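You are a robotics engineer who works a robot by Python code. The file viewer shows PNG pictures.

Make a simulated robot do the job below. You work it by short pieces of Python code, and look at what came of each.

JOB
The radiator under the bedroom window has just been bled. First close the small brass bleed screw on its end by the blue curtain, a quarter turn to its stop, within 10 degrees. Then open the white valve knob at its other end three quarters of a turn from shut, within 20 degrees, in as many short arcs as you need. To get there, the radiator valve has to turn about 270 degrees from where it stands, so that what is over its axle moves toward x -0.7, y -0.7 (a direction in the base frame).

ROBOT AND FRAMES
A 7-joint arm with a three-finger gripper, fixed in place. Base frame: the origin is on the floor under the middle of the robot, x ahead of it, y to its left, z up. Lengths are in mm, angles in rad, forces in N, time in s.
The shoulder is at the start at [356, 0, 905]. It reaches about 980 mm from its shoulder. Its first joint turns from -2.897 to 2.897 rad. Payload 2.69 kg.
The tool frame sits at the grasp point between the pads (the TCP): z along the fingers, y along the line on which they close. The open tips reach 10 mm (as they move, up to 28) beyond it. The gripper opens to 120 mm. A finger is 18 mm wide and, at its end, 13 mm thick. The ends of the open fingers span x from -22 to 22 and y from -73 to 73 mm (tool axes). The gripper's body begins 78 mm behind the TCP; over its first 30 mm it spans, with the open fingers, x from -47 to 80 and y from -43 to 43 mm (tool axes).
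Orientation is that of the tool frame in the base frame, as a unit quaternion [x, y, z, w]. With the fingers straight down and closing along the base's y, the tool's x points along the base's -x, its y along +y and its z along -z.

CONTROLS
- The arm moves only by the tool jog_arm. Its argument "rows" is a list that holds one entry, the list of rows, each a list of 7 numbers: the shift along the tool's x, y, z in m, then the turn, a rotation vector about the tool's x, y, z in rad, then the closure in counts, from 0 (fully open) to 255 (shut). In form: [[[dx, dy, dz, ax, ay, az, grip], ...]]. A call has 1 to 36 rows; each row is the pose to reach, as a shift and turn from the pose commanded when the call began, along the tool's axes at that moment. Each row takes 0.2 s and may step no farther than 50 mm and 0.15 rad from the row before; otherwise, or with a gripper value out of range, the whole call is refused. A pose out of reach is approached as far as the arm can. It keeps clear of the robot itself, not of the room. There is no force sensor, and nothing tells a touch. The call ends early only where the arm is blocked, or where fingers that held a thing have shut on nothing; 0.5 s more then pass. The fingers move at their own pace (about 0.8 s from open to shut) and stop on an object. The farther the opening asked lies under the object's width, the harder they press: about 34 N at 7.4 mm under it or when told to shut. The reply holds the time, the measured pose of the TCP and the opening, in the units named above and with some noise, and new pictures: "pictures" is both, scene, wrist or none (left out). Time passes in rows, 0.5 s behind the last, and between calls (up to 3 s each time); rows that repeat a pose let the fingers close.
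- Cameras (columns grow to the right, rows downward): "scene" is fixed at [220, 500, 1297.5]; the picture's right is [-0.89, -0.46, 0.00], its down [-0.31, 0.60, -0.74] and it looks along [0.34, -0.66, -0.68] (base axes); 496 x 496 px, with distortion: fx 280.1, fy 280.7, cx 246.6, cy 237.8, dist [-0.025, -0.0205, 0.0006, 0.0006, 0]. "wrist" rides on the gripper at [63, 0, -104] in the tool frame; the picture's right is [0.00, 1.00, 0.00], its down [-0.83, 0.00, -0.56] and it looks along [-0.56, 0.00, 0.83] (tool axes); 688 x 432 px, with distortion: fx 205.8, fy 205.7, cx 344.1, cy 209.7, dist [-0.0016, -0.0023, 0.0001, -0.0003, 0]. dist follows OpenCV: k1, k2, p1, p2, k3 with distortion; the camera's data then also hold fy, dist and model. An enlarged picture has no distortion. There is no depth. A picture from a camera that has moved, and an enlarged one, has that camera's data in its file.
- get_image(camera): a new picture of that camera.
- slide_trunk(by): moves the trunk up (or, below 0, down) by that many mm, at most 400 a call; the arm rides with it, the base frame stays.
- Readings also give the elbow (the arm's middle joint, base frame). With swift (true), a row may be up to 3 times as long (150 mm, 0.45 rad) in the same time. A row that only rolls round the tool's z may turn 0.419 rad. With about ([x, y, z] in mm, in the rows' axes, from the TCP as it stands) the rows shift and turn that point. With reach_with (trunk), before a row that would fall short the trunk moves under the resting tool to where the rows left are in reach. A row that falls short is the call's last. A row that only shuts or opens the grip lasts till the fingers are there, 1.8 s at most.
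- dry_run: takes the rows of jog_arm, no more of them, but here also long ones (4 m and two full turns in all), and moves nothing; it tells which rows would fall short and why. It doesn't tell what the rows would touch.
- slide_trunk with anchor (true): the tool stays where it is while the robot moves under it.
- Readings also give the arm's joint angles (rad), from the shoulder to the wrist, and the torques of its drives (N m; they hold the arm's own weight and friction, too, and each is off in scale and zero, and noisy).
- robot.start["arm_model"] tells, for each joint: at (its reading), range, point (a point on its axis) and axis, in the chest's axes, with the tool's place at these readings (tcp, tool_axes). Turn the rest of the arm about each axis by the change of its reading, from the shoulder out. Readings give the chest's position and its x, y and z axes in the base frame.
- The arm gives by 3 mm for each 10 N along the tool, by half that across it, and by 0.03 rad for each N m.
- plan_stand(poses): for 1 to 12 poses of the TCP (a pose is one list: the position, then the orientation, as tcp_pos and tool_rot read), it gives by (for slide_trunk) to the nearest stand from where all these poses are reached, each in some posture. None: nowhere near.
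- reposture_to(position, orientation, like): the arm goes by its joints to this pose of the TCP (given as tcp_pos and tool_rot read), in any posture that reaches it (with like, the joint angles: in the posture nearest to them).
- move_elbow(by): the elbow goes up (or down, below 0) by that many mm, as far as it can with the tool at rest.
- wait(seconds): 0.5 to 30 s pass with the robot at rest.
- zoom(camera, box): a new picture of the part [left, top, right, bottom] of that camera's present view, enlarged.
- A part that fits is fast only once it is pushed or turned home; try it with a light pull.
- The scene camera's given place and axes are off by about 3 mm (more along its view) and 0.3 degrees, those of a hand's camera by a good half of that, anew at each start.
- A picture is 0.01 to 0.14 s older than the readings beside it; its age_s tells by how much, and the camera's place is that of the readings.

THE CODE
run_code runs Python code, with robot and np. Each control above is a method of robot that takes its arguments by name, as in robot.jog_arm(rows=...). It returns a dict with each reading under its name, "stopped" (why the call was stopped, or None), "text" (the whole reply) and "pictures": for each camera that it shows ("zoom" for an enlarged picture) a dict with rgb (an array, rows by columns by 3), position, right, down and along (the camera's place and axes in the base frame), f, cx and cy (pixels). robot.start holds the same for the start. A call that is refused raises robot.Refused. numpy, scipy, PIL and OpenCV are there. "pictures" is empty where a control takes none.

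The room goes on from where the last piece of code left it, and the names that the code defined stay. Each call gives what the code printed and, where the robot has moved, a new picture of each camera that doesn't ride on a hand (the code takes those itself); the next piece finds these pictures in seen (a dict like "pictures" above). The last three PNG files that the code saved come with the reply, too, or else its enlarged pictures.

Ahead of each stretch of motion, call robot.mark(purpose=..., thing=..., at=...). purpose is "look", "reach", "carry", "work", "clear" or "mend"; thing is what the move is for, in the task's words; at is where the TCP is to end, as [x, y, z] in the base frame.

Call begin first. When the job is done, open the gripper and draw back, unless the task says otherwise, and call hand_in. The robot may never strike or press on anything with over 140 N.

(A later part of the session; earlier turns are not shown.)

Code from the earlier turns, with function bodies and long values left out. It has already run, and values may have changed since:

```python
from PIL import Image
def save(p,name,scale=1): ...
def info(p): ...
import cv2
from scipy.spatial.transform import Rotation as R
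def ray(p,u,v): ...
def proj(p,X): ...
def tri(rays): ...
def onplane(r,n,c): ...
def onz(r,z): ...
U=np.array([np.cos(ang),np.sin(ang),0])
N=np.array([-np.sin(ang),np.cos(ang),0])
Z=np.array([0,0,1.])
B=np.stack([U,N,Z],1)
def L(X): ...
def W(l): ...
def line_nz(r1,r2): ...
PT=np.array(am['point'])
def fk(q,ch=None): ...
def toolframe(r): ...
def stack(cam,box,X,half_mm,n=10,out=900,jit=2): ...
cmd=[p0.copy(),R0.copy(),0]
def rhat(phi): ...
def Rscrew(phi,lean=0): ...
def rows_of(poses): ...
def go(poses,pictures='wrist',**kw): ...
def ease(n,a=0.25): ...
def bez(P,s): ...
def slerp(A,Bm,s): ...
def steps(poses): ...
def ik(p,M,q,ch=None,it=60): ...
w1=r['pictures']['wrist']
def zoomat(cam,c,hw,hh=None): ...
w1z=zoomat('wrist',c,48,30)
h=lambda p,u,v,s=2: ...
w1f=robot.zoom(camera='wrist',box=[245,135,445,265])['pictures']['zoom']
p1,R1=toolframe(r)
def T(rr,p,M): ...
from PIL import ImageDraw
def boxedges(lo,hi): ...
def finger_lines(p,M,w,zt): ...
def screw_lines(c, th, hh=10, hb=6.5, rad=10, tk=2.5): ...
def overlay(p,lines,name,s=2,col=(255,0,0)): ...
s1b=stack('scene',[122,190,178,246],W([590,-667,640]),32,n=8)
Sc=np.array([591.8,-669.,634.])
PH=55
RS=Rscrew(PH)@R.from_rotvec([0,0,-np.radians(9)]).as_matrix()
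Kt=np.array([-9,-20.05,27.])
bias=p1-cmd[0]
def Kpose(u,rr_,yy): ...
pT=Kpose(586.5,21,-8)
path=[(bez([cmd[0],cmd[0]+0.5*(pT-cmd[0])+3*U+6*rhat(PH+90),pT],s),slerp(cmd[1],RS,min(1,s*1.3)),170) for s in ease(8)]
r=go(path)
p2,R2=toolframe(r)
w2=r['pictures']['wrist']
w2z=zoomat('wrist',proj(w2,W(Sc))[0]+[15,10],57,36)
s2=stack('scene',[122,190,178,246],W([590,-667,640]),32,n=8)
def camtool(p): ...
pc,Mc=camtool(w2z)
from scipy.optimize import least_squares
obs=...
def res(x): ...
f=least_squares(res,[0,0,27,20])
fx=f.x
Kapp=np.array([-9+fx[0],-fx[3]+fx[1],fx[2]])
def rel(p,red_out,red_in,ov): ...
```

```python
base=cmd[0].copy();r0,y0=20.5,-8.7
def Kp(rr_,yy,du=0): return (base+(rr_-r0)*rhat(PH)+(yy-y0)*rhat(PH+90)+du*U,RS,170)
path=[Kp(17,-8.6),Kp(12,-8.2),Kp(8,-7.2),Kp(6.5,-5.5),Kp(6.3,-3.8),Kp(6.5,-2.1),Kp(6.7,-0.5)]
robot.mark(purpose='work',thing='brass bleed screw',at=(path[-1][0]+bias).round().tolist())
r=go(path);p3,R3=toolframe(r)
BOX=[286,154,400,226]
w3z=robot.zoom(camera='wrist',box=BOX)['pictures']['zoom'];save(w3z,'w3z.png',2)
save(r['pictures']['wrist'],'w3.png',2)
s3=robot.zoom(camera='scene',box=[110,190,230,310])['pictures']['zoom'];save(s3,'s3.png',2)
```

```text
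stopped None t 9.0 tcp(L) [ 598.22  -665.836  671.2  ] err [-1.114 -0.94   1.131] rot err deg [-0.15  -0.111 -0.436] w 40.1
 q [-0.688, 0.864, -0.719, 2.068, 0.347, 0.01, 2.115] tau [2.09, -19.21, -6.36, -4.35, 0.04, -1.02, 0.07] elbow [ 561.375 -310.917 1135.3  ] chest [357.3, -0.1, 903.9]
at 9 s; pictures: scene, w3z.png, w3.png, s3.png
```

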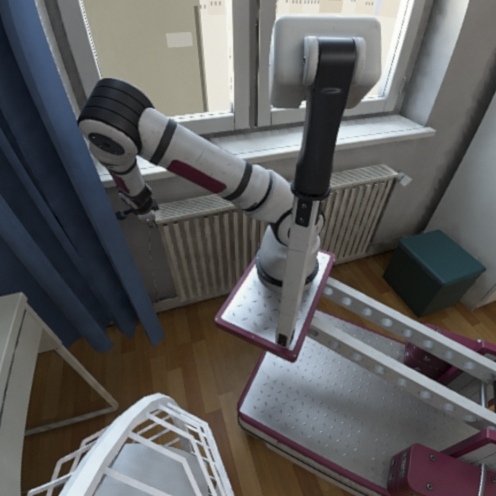

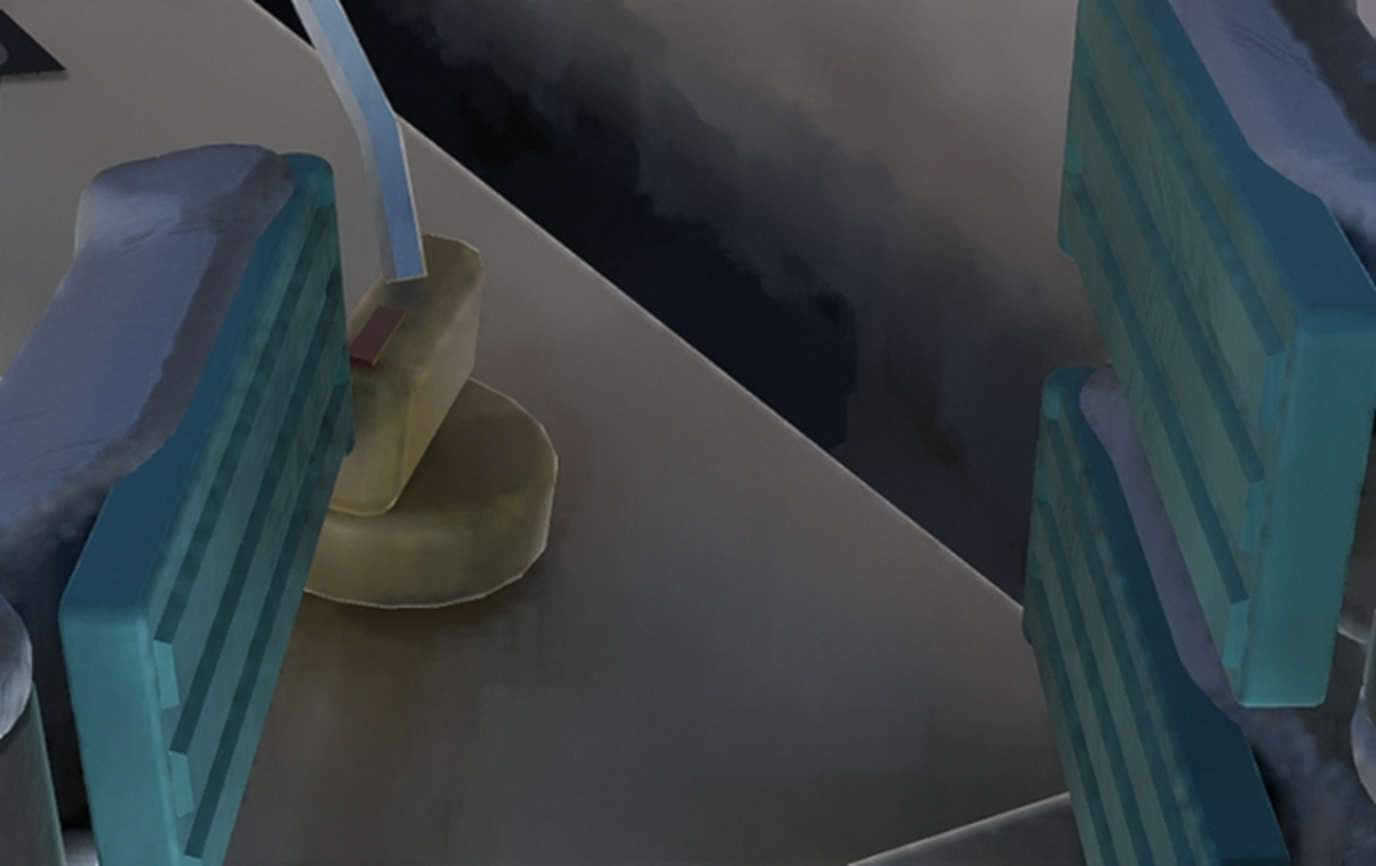

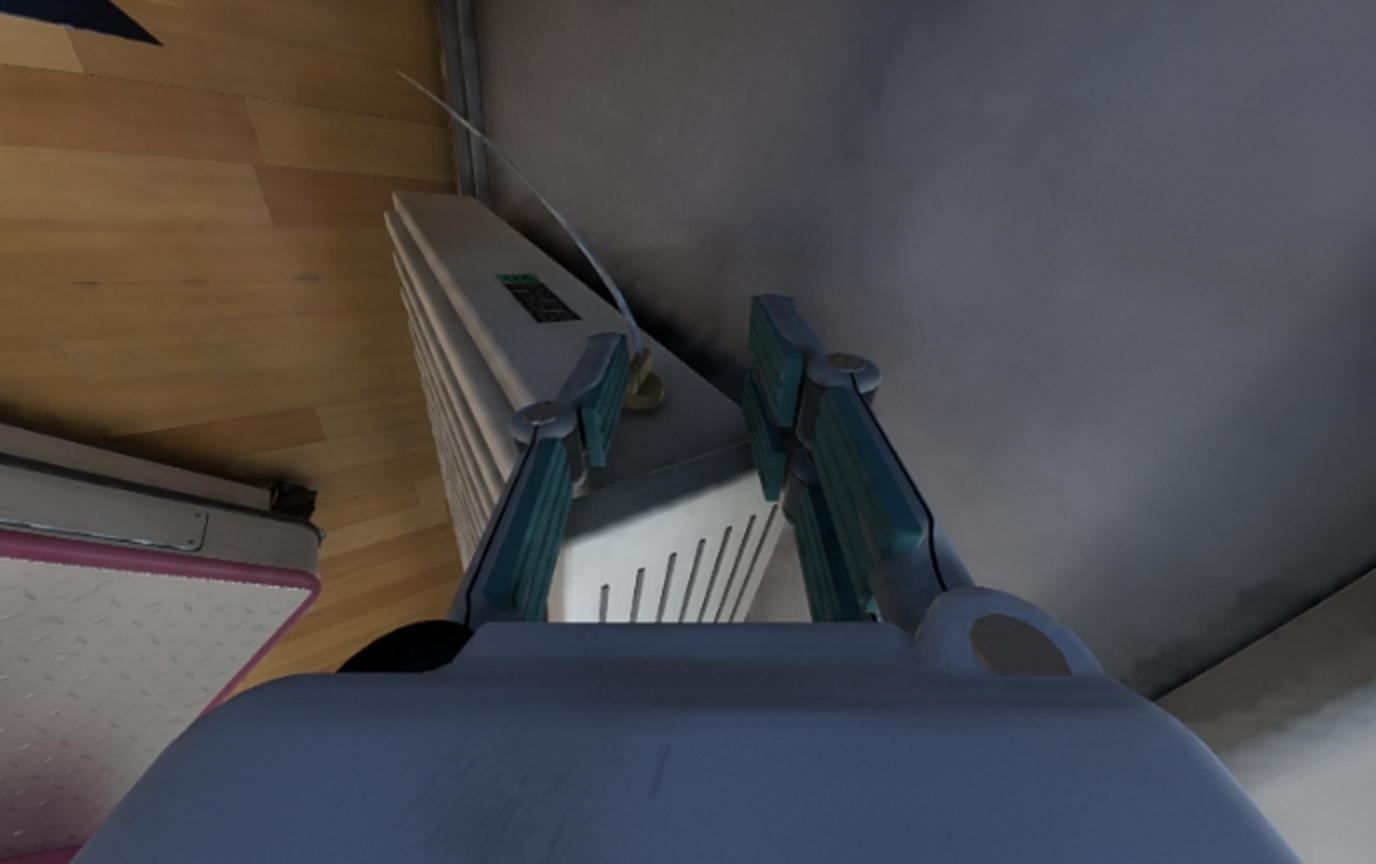

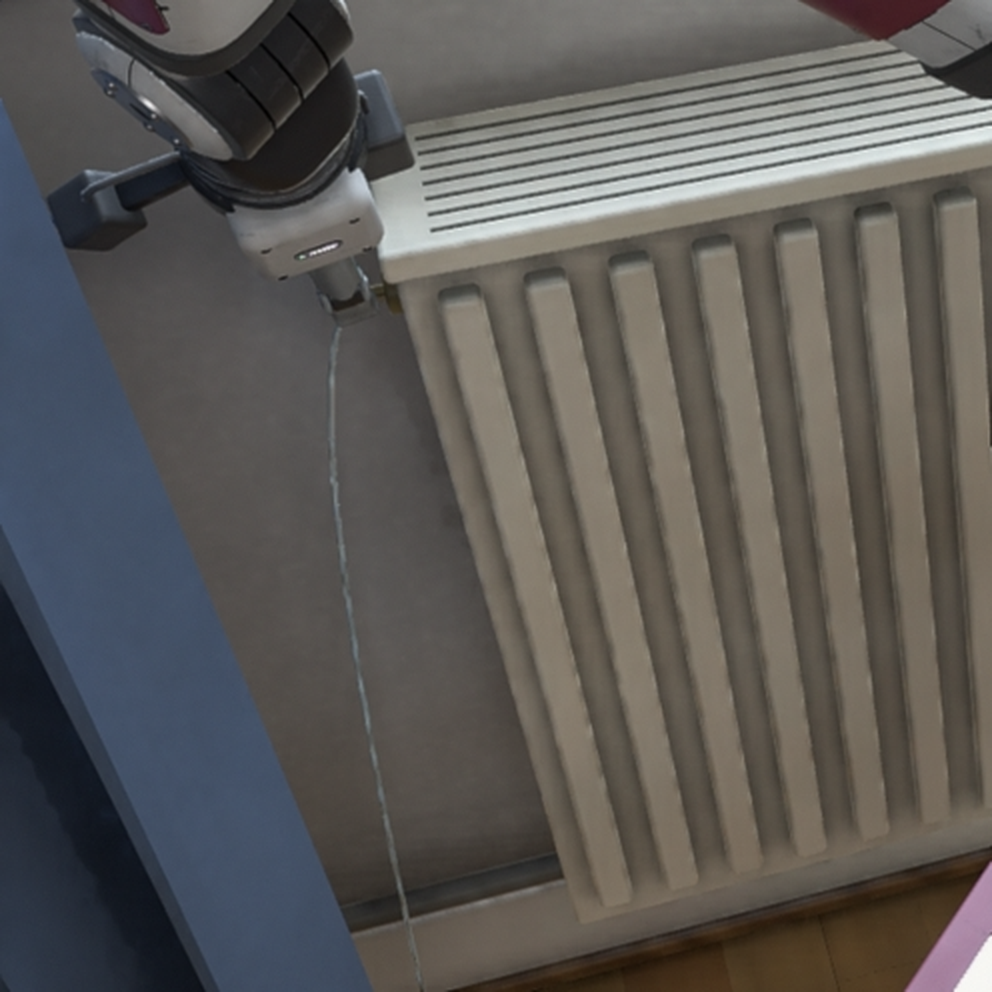

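```python
w3=r['pictures']['wrist']
w3a=robot.zoom(camera='wrist',box=[230,120,344,192])['pictures']['zoom'];save(w3a,'w3a.png',2)
w3b=robot.zoom(camera='wrist',box=[280,240,394,312])['pictures']['zoom'];save(w3b,'w3b.png',2)
s3=stack('scene',[122,190,178,246],W([590,-667,640]),32,n=8)
s3['rgb']=np.clip((s3['rgbf']-20)*2,0,255).astype(np.uint8)
overlay(s3,finger_lines(p3,R3,40.1,25)[:12],'o1.png',1)
```

```text
at 9 s; pictures: w3a.png, w3b.png, o1.png
```

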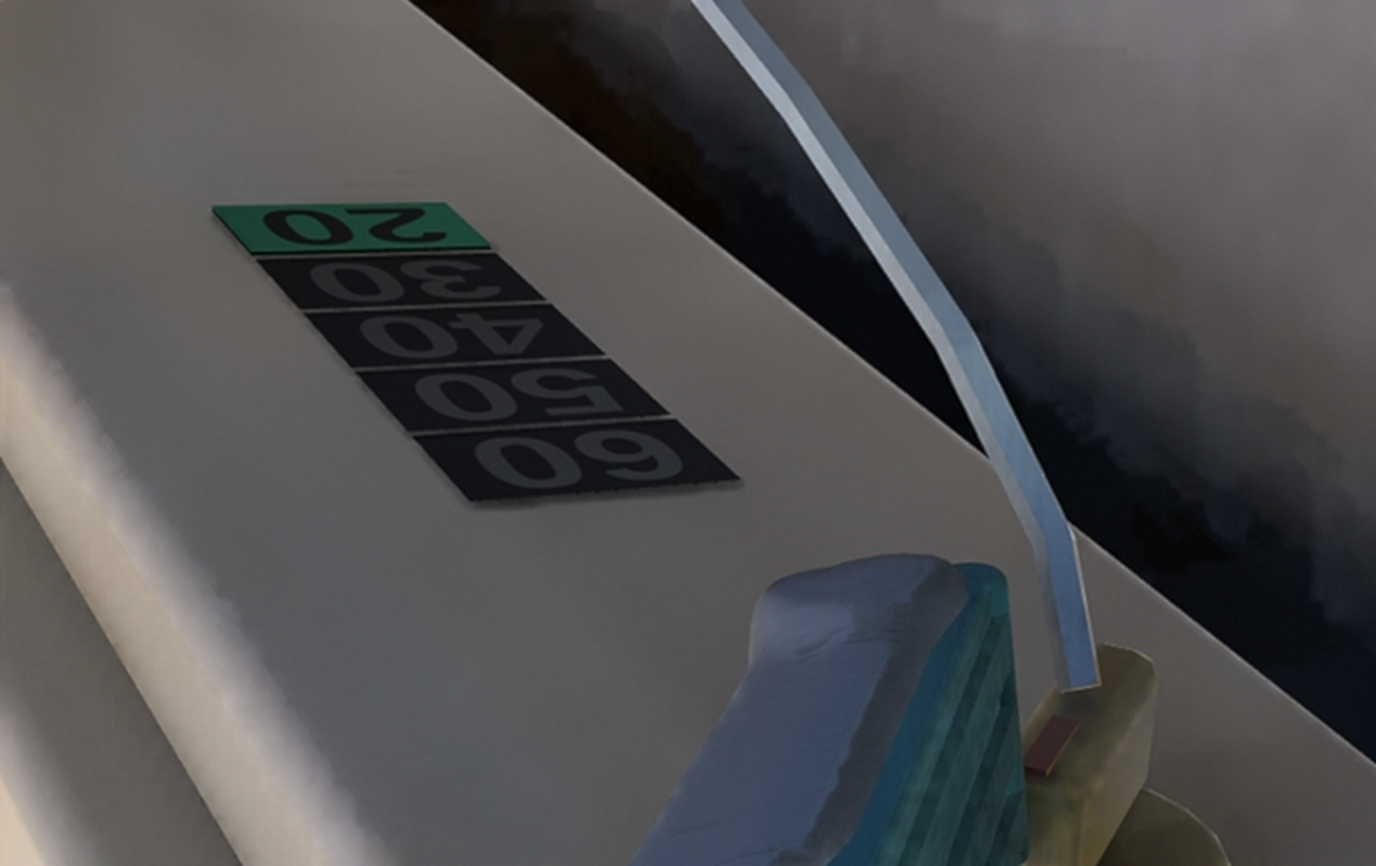

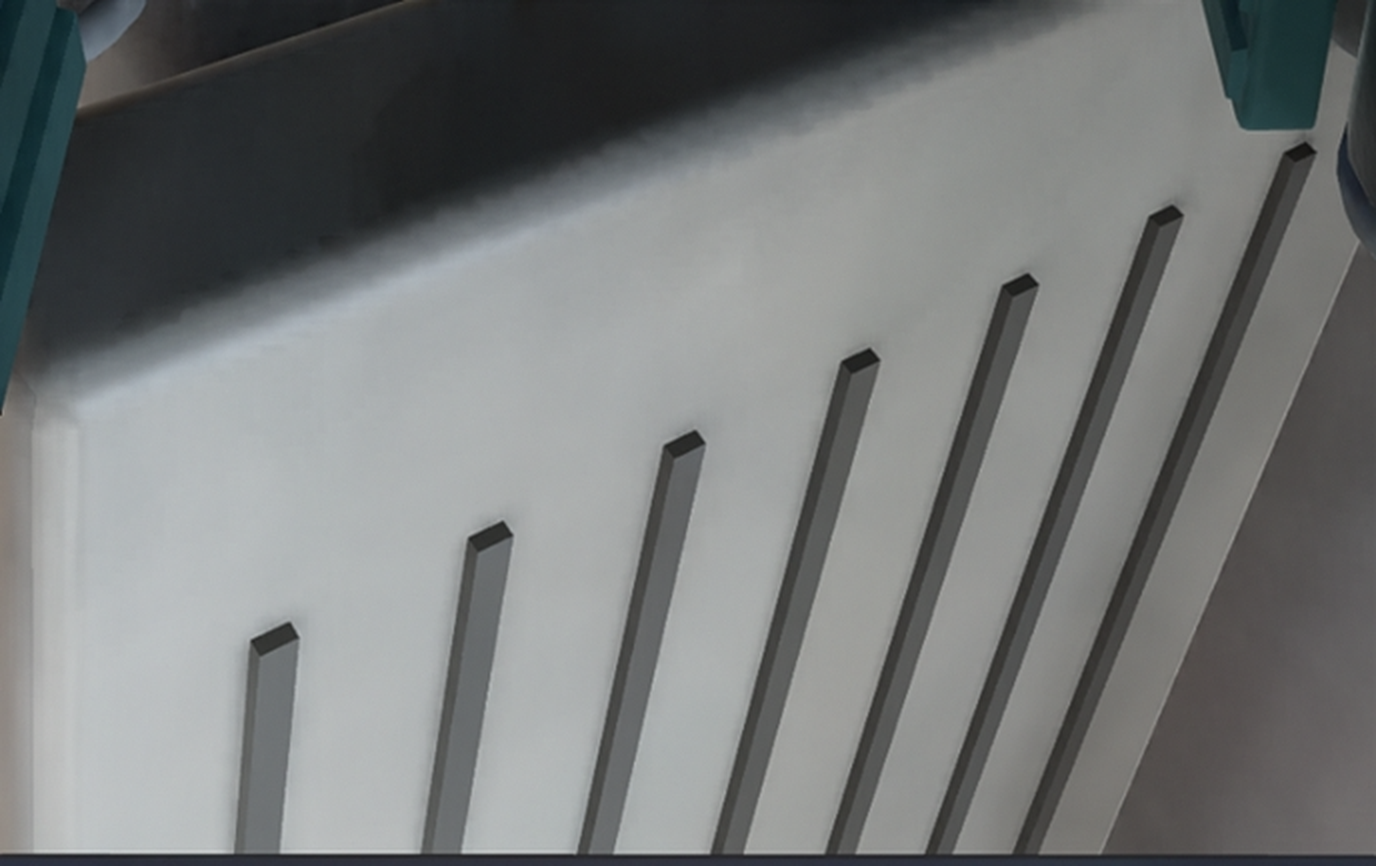

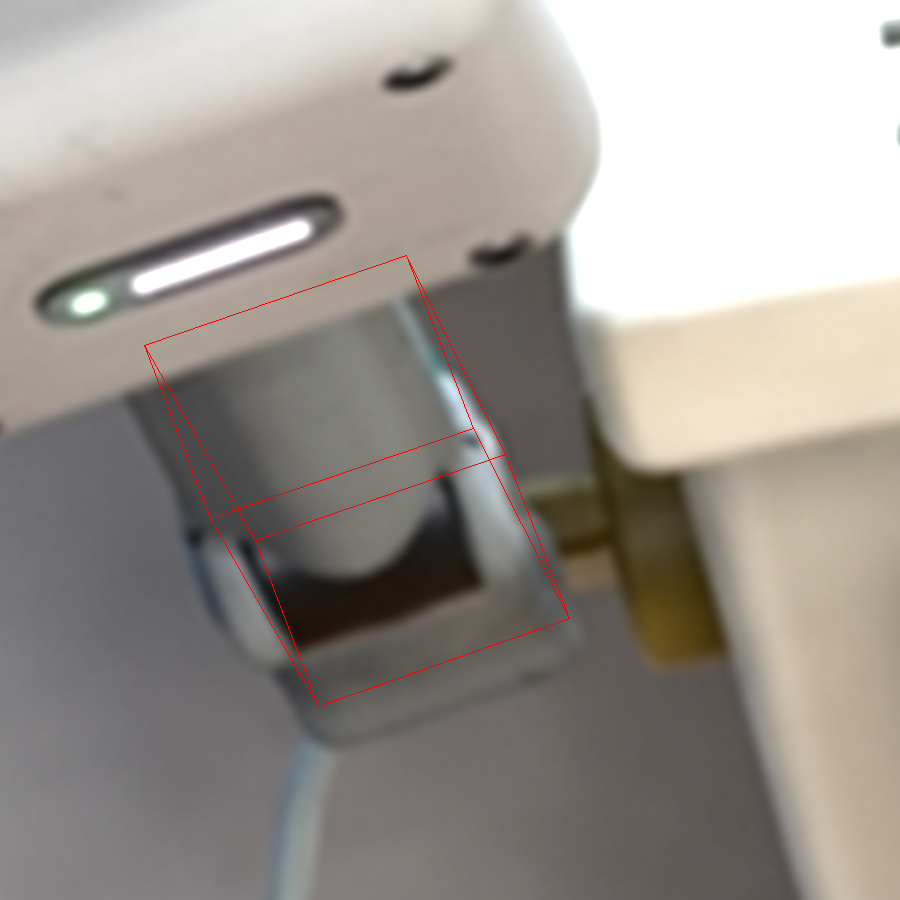

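```python
F={'s1':[(0,w1z,17,130),(2,w3a,211,207)],'s2':[(0,w1z,209,107),(2,w3a,445,203)],'s3':[(0,w1z,477,279),(1,w2z,158,108),(2,w3a,742,480)],'s4':[(0,w1z,256,310),(2,w3a,471,501)],
'l1':[(0,w1f,650,516.5),(2,w3b,274,639)],'l2':[(0,w1f,723,495.5),(2,w3b,490,537)],'l3':[(0,w1f,794,475.5),(2,w3b,684,445)],
'r2':[(0,w1z,726,373),(1,w2z,500,363),(2,w3z,373,363)],'r3':[(0,w1z,730,341),(1,w2z,499,311),(2,w3z,381,306)],'r4':[(0,w1z,751,342),(1,w2z,522,315),(2,w3z,405,310)],
'j1':[(0,w1z,735,323),(1,w2z,501,292),(2,w3z,385,282)],'j2':[(0,w1z,768,316),(1,w2z,540,284),(2,w3z,427,275)],
'cu':[(0,w1,361,141),(2,w3,163,45)],'je':[(0,w1,507,131),(2,w3,398,71)],'rb':[(0,w1,510,225),(2,w3,392,192)]}
names=list(F)
X0=np.array([tri([h(p,u,v) for i,p,u,v in F[n]])[0] for n in names])
def adj(p,d):
    Q=R.from_rotvec(d[3:]).as_matrix();q=dict(p);q['position']=p['position']+d[:3]
    for k in('right','down','along'):q[k]=Q@p[k]
    return q
def res(x):
    D=x[:18].reshape(3,6);X=x[18:].reshape(-1,3);o=[(D[:,:3]/0.6).ravel(),(D[:,3:]/0.003).ravel()]
    for n,Xi in zip(names,X):
        for i,p,u,v in F[n]: o.append((proj(adj(p,D[i]),Xi)[0]*2+.5-[u,v])/1.0)
    Xl=X@B
    o.append([(Xl[0,0]-Xl[3,0])/.4,(Xl[1,0]-Xl[2,0])/.4,(Xl[0,1]-Xl[3,1])/.4,(Xl[1,1]-Xl[2,1])/.4])
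    return np.concatenate(o)
f=least_squares(res,np.r_[np.zeros(18),X0.ravel()]);D=f.x[:18].reshape(3,6);X=f.x[18:].reshape(-1,3)
print(D,np.sqrt((f.fun**2).mean()))
for n,a,b in zip(names,X,X0):print(n,L(a),L(b))
wa=adj(w3z,D[2]);pc,Mc=camtool(wa);K=pc+Mc@Kapp
uo=L(X[8])[0]-0.5
red_in=(X[8]+X[9])/2;print('K',L(K),'uo',uo,'red len',np.linalg.norm(X[7]-X[9]))
c=onplane(h(wa,397,300),U,uo);print(L(c),(K-c)@rhat(PH),(K-c)@rhat(PH+90),(c-K)@U)
overlay(wa,screw_lines(L(c),45,rad=11,tk=2.75),'o2.png')
```

```text
[[-0.618 -0.067 -0.115 -0.     0.    -0.002]
 [ 0.512  0.297 -0.346 -0.002  0.001  0.   ]
 [ 0.106 -0.23   0.461  0.001  0.001  0.001]] 0.5192529598550657
s1 [ 576.38  -657.816  478.039] [ 580.258 -655.016  490.688]
s2 [ 576.943 -680.649  480.039] [ 581.561 -676.003  495.324]
s3 [ 576.767 -680.626  557.407] [ 578.781 -678.524  562.128]
s4 [ 576.311 -657.874  555.887] [ 579.248 -655.852  562.685]
l1 [ 555.833 -630.63   690.269] [ 556.894 -630.522  690.704]
l2 [ 555.768 -642.127  690.274] [ 556.779 -641.951  690.676]
l3 [ 555.584 -653.693  690.197] [ 556.558 -653.538  690.596]
r2 [ 593.79  -663.183  641.165] [ 594.859 -662.091  643.008]
r3 [ 593.901 -666.996  634.954] [ 594.981 -665.827  636.895]
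r4 [ 593.868 -668.226  635.81 ] [ 594.906 -667.104  637.654]
j1 [ 594.639 -667.988  633.588] [ 595.746 -666.774  635.626]
j2 [ 594.966 -670.648  633.99 ] [ 595.974 -669.516  635.826]
cu [ 663.991 -492.355  110.911] [ 664.458 -493.404  112.992]
je [ 677.767 -668.303   75.766] [ 678.353 -670.429   64.409]
rb [ 576.182 -630.306  210.972] [ 577.414 -630.393  217.907]
K [ 587.666 -663.226  640.3  ] uo 593.40118956176 red len 7.356205118008391
[ 593.401 -668.883  633.729] 8.627510617336927 -0.8655827428271864 5.734973736535559
at 9 s; pictures: o2.png
```

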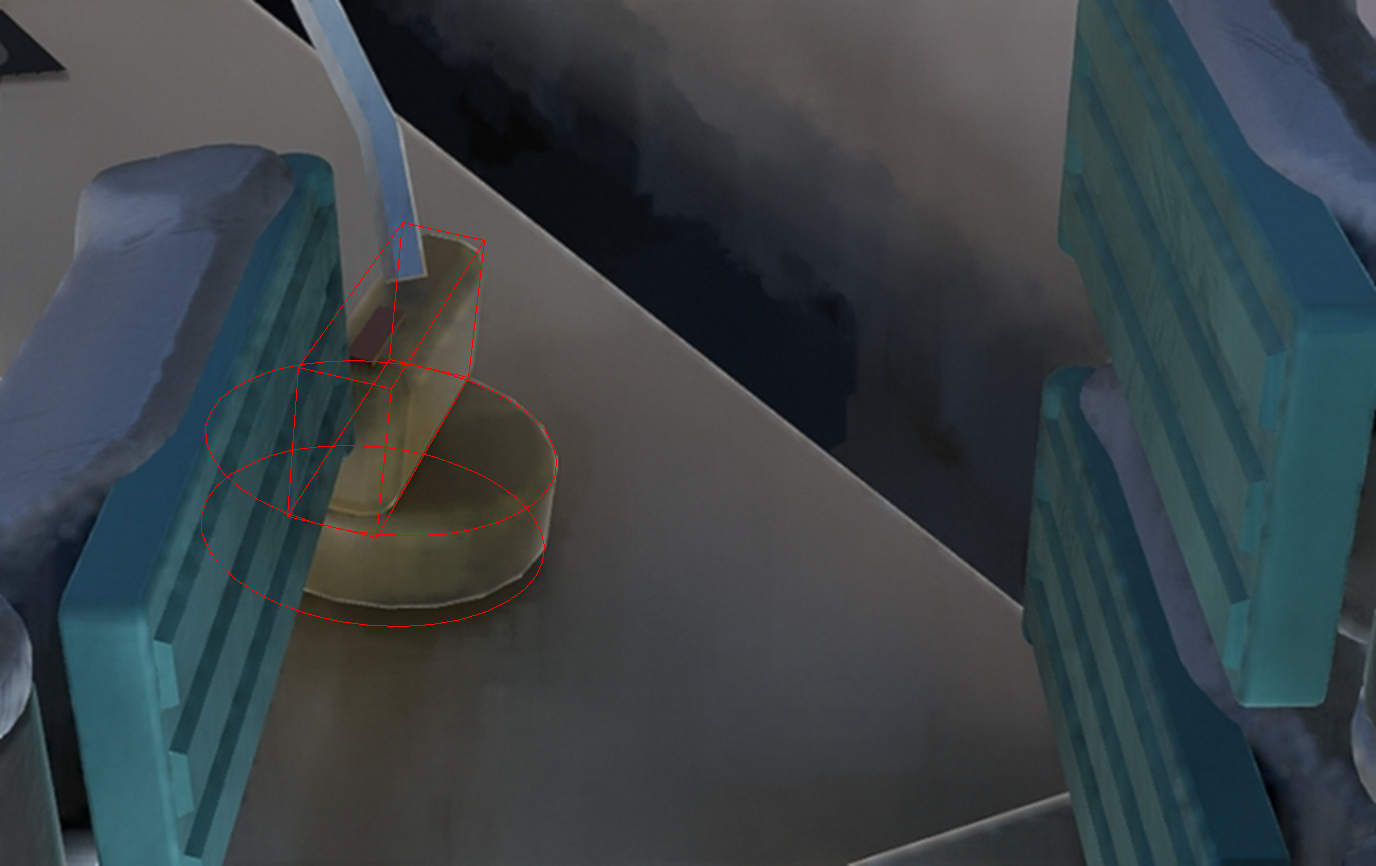

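```python
base=cmd[0].copy();r0,y0=11.5,-0.9
path=[Kp(12,-4.5,-0.5),Kp(11,-7.3,-1.3),Kp(8,-7.3,-1.3),Kp(6,-5.8,-1.3),Kp(5.7,-3.8,-1.3),Kp(5.9,-2.1,-1.3),Kp(6.1,-0.5,-1.3)]
robot.mark(purpose='work',thing='brass bleed screw',at=(path[-1][0]+bias).round().tolist())
r=go(path);p4,R4=toolframe(r)
w4z=robot.zoom(camera='wrist',box=BOX)['pictures']['zoom'];save(w4z,'w4z.png',2)
save(r['pictures']['wrist'],'w4.png',2)
def sshot(name='o1.png'):
    s=stack('scene',[122,190,178,246],W([590,-667,640]),32,n=8)
    s['rgb']=np.clip((s['rgbf']-20)*2,0,255).astype(np.uint8);save(s,name);return s
s4=sshot()
```

```text
stopped None t 10.8 tcp(L) [ 597.011 -666.889  668.   ] err [-1.023  1.431  2.125] rot err deg [-0.012 -0.041 -0.458] w 40.5
 q [-0.674, 0.871, -0.709, 2.066, 0.349, 0.003, 2.11] tau [1.5, -20.14, -6.77, -5.74, 0.08, -1.26, 0.07] elbow [ 566.421 -318.302 1135.2  ] chest [357.3, -0.1, 903.9]
at 11 s; pictures: scene, w4z.png, w4.png, o1.png
```

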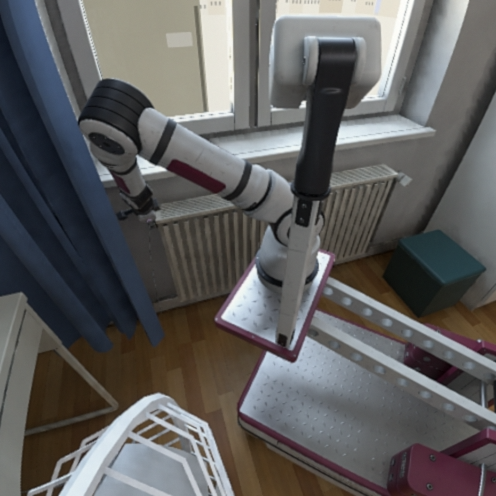

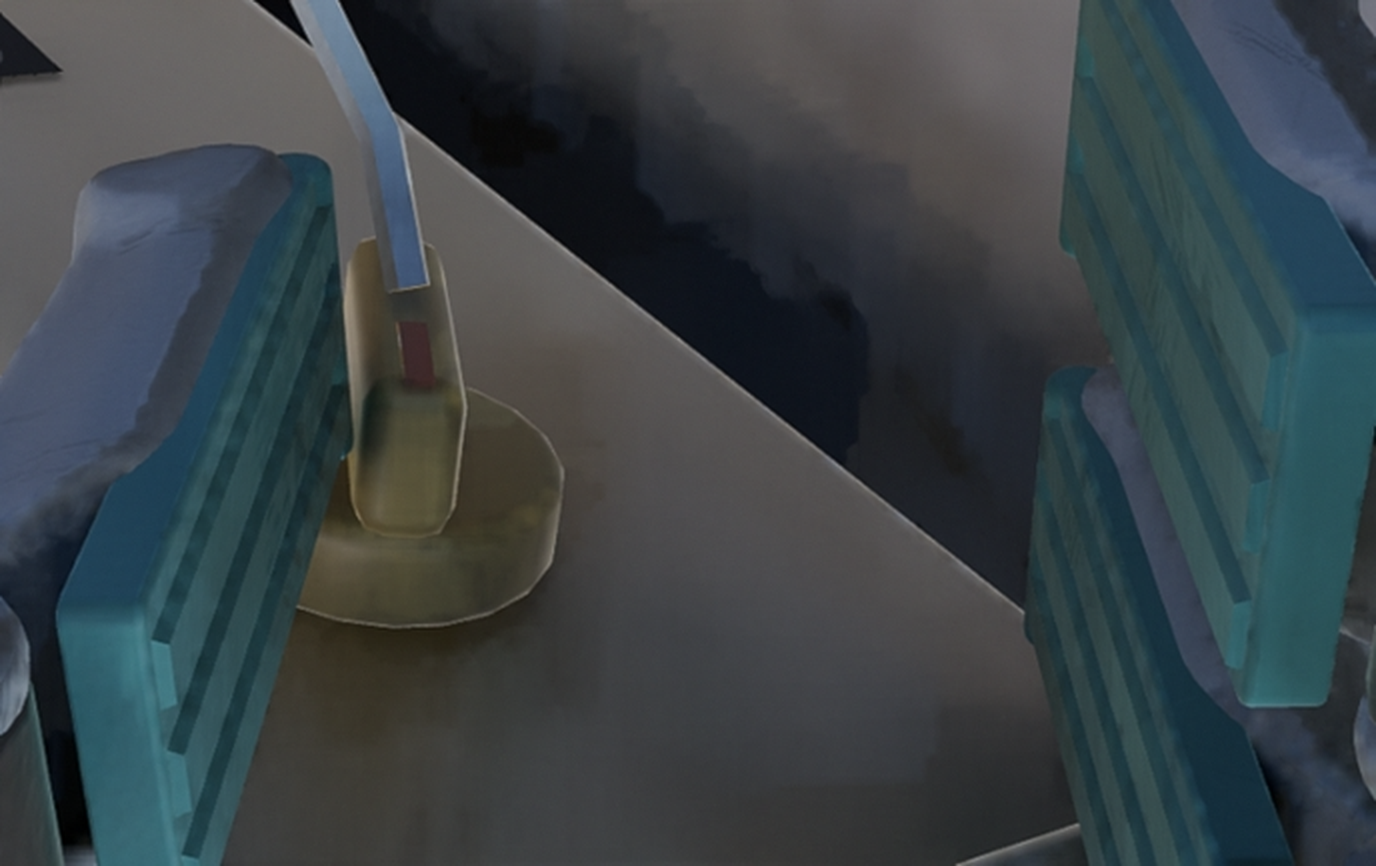

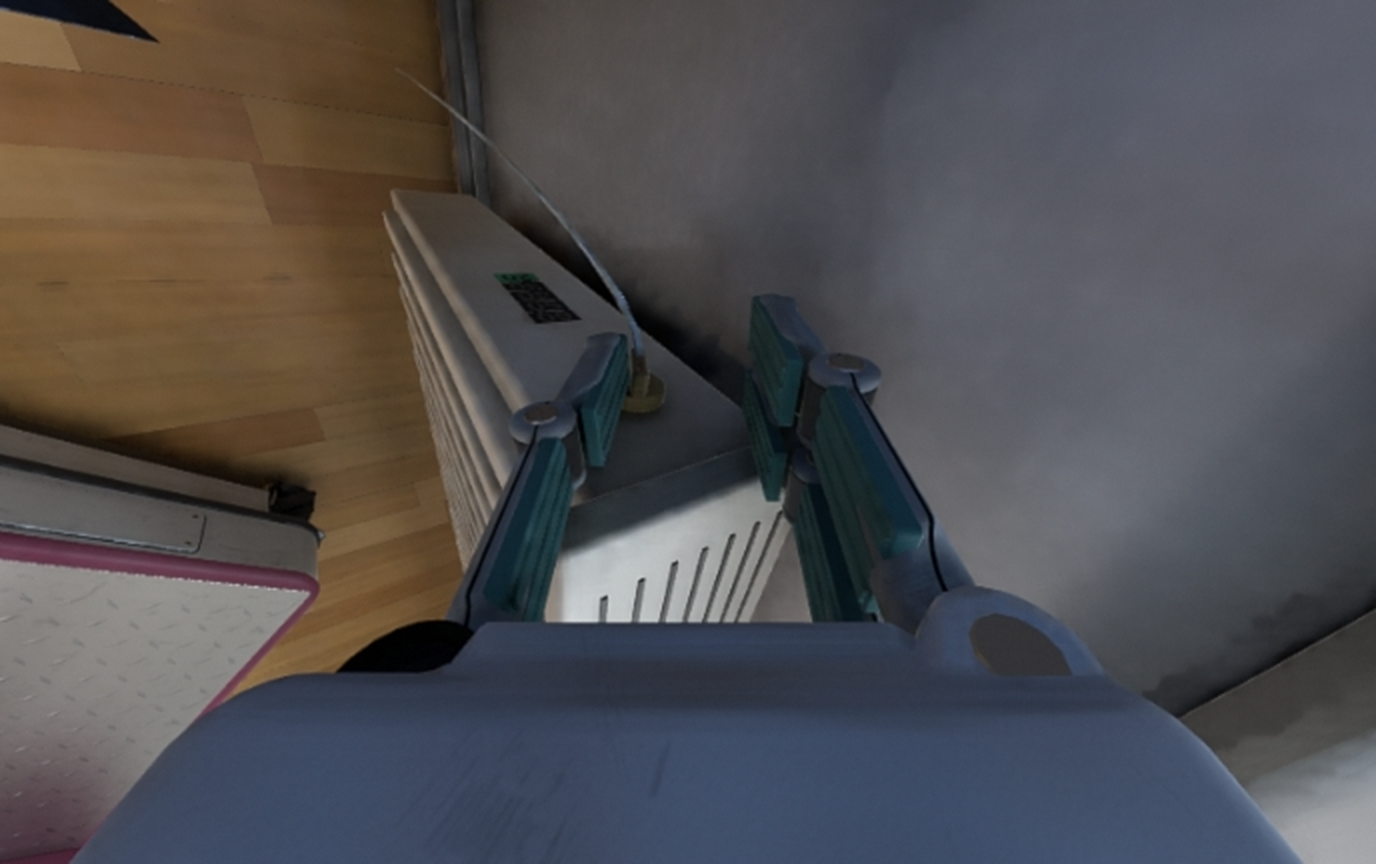

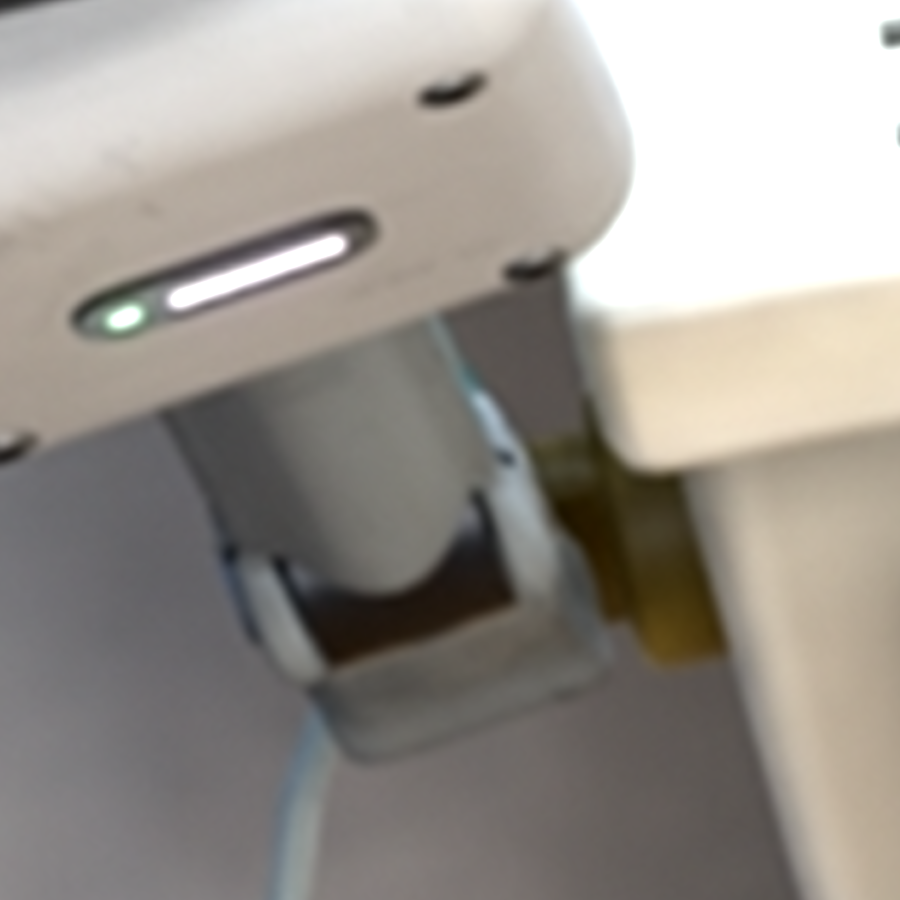

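```python
def wing_angle(p,a,b):
    A=onplane(h(p,*a),U,593.5);Bq=onplane(h(p,*b),U,593.5);return np.degrees(np.arctan2((A-Bq)@Z,(A-Bq)@N))
print(wing_angle(w3z,(373,363),(405,310)),wing_angle(w4z,(433,383),(426,322)),wing_angle(w4z,(465,395),(439,255)))
w4a=robot.zoom(camera='wrist',box=[230,120,344,192])['pictures']['zoom'];save(w4a,'w4a.png',2)
pc,Mc=camtool(w4z);K=pc+Mc@Kapp
for ov in (5.5,6,6.5):
    c=onplane(h(w4z,411,312),U,K@U+ov);print(ov,(K-c)@rhat(PH),(K-c)@rhat(PH+90))
```

```text
46.15625995446927 63.27927931732288 64.68618071042292
5.5 7.744594822090573 -1.8184814129686917
6 6.7370904131317495 -1.8715387642446226
6.5 5.7295860041730196 -1.9245961155204885
at 11 s; pictures: w4a.png
```

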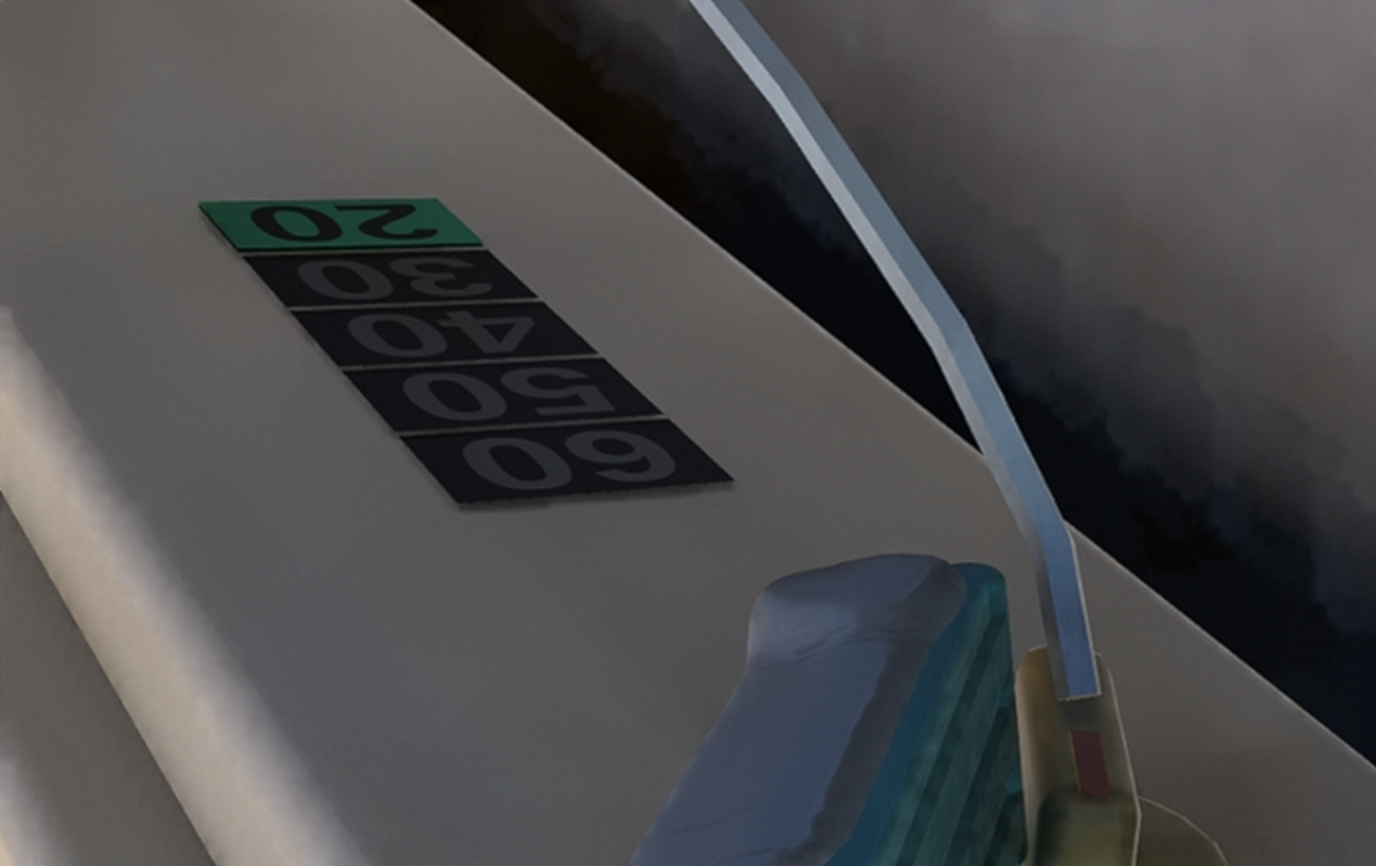

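```python
def arcK(d,s=6.8,off=1.45):
    d=np.radians(d);return Kp(s*np.cos(d)+off*np.sin(d)-0.6,s*np.sin(d)-off*np.cos(d),-1.2)
path=[arcK(9+71*s) for s in ease(9,0.2)]
robot.mark(purpose='work',thing='brass bleed screw',at=(path[-1][0]+bias).round().tolist())
r=go(path);p5,R5=toolframe(r)
w5z=robot.zoom(camera='wrist',box=[266,154,380,226])['pictures']['zoom'];save(w5z,'w5z.png',2)
save(r['pictures']['wrist'],'w5.png',2)
s5=sshot()
```

```text
stopped None t 12.9 tcp(L) [ 595.472 -675.577  671.2  ] err [-2.661  0.779  4.693] rot err deg [-0.131  0.039 -0.321] w 40.5
 q [-0.656, 0.871, -0.709, 2.047, 0.344, 0.016, 2.101] tau [2.22, -17.5, -5.36, -6.24, 0.13, -1.51, 0.14] elbow [ 560.686 -319.469 1137.7  ] chest [357.1, -0.1, 904.1]
at 13 s; pictures: scene, w5z.png, w5.png, o1.png
```

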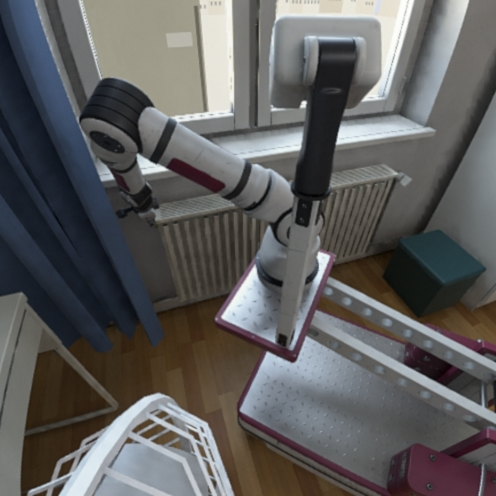

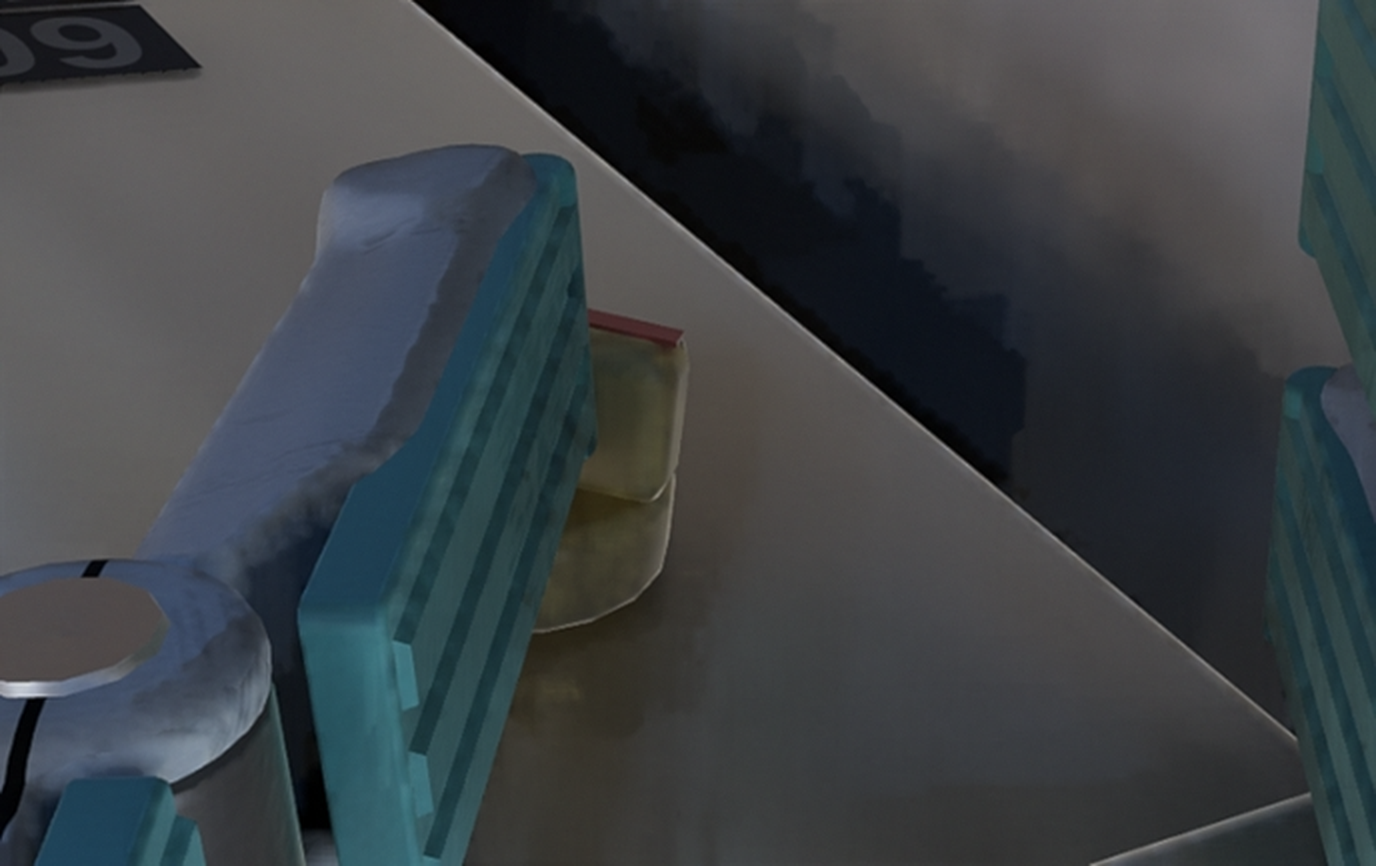

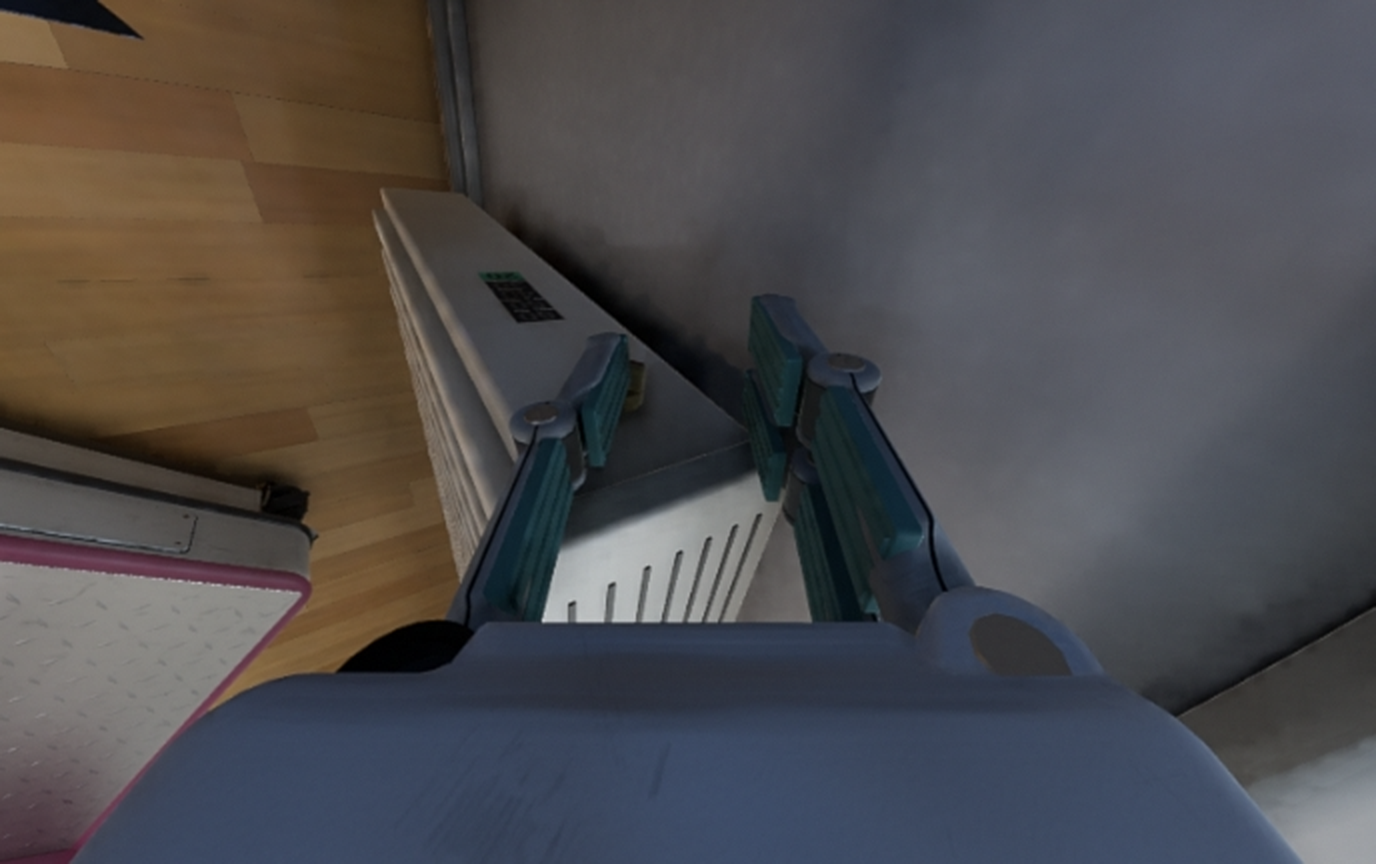

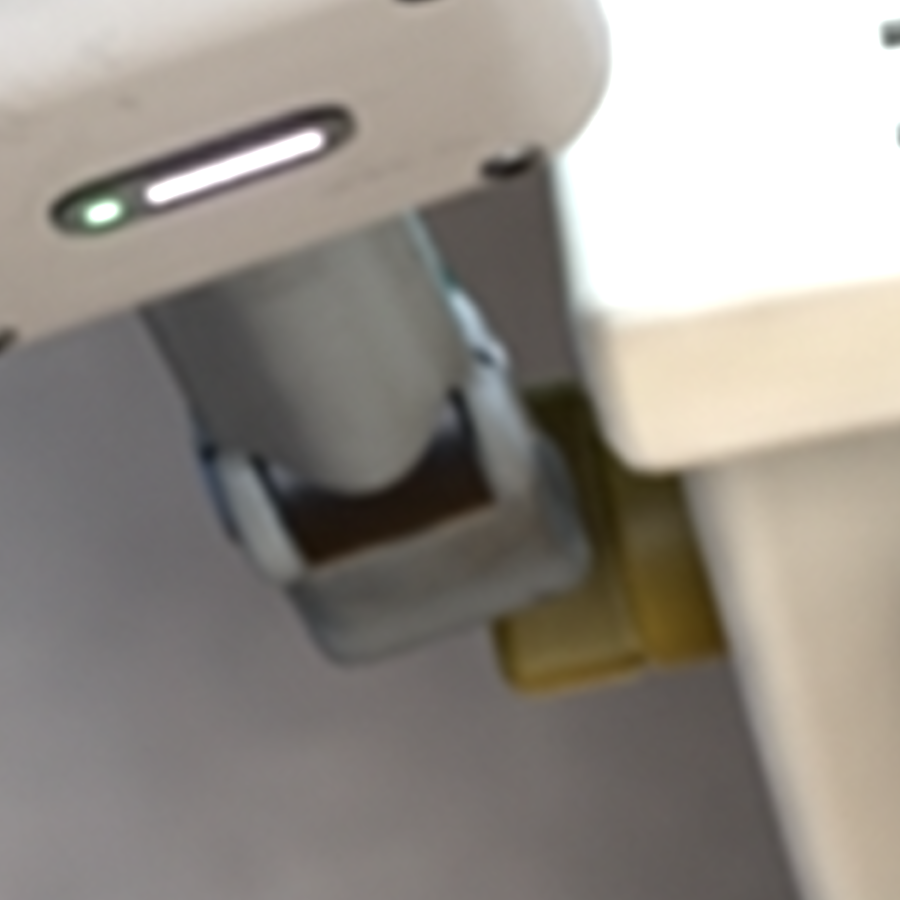

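```python
def red_angle(p,normal,c,e1,e2,name=None,thr=18):
    im=p['rgb'].astype(float);red=im[...,0]-np.maximum(im[...,1],im[...,2])
    m=(red>thr)&(im[...,0]>1.35*im[...,1])
    n_,lab,st,_=cv2.connectedComponentsWithStats(m.astype(np.uint8));k=1+st[1:,4].argmax()
    v,u=np.nonzero(lab==k);P=np.array([onplane(ray(p,a,b),normal,c) for a,b in zip(u,v)]);Q=np.stack([P@e1,P@e2],1)
    ev,V=np.linalg.eigh(np.cov(Q.T));return np.degrees(np.arctan2(V[1,1],V[0,1]))%180,L(P.mean(0)),len(u),np.sqrt(12*ev)
for p in (w2z,w4z,w5z):print(red_angle(p,U,593.5,N,Z))
print(wing_angle(w5z,(683,330),(590,309)),wing_angle(w5z,(678,347),(591,327)),wing_angle(w5z,(645,502),(580,487)))
```

```text
(np.float64(45.915878746077595), array([ 593.5  , -663.672,  639.189]), 254, array([1.702, 6.469]))
(np.float64(62.07276098126004), array([ 593.5  , -667.575,  639.364]), 106, array([0.632, 6.105]))
(np.float64(129.05602771562206), array([ 593.5  , -675.777,  639.253]), 376, array([2.053, 5.444]))
134.82023706359507 134.40273955288004 134.76734475970486
at 13 s; pictures: none, as the robot has not moved
```

```python
sk=stack('scene',[374,150,430,206],W([-488,-600,657]),55,n=10)
sk['rgb']=np.clip((sk['rgbf']-40)*1.45,0,255).astype(np.uint8)
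def kdir(a):  # pointer direction, a = degrees clockwise from up as seen from the room
    return np.cos(np.radians(a))*Z-np.sin(np.radians(a))*U
def knob_lines(c,a,rad=20,tk=4.5,hh=34,hb=24):
    C=W(c);M=np.stack([N,kdir(a),kdir(a+90)],1)
    E=[e@M.T+C for e in boxedges([-hh,-rad,-tk],[0,rad,tk])]
    for d in (hh,hh+hb): E.append(np.array([C-d*N+rad*kdir(t) for t in range(0,361,10)]))
    return E
overlay(sk,knob_lines([-488.5,-580,656.7],-150),'ok.png',1)
def Rk(a): # tool x (camera side) along kdir(a), fingers toward the wall
    x=kdir(a);z=-N;return np.stack([x,np.cross(z,x),z],1)
def pose7(p,M): return [*map(float,p),*map(float,R.from_matrix(M).as_quat())]
for c in ([-462.8,-560,675],[-475.6,-570,667],[-488.5,-580,659],[-501,-590,650]):
    for a0 in (-150,30):
        print(c,a0,robot.plan_stand(poses=[pose7(W(c)+5*N,Rk(a0+d)) for d in (0,90,180,270)])['text'])
print(r['trunk travel left (down, up)'],np.linalg.norm(PT[3]-PT[1]),np.linalg.norm(PT[5]-PT[3]))
```

```text
[-462.8, -560, 675] -150 by: None
[-462.8, -560, 675] 30 by: None
[-475.6, -570, 667] -150 by: None
[-475.6, -570, 667] 30 by: None
[-488.5, -580, 659] -150 by: None
[-488.5, -580, 659] 30 by: None
[-501, -590, 650] -150 by: None
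[-501, -590, 650] 30 by: None
[-201.0, 385.0] 394.0219029444937 349.9985142825609
at 13 s; pictures: scene, ok.png
```

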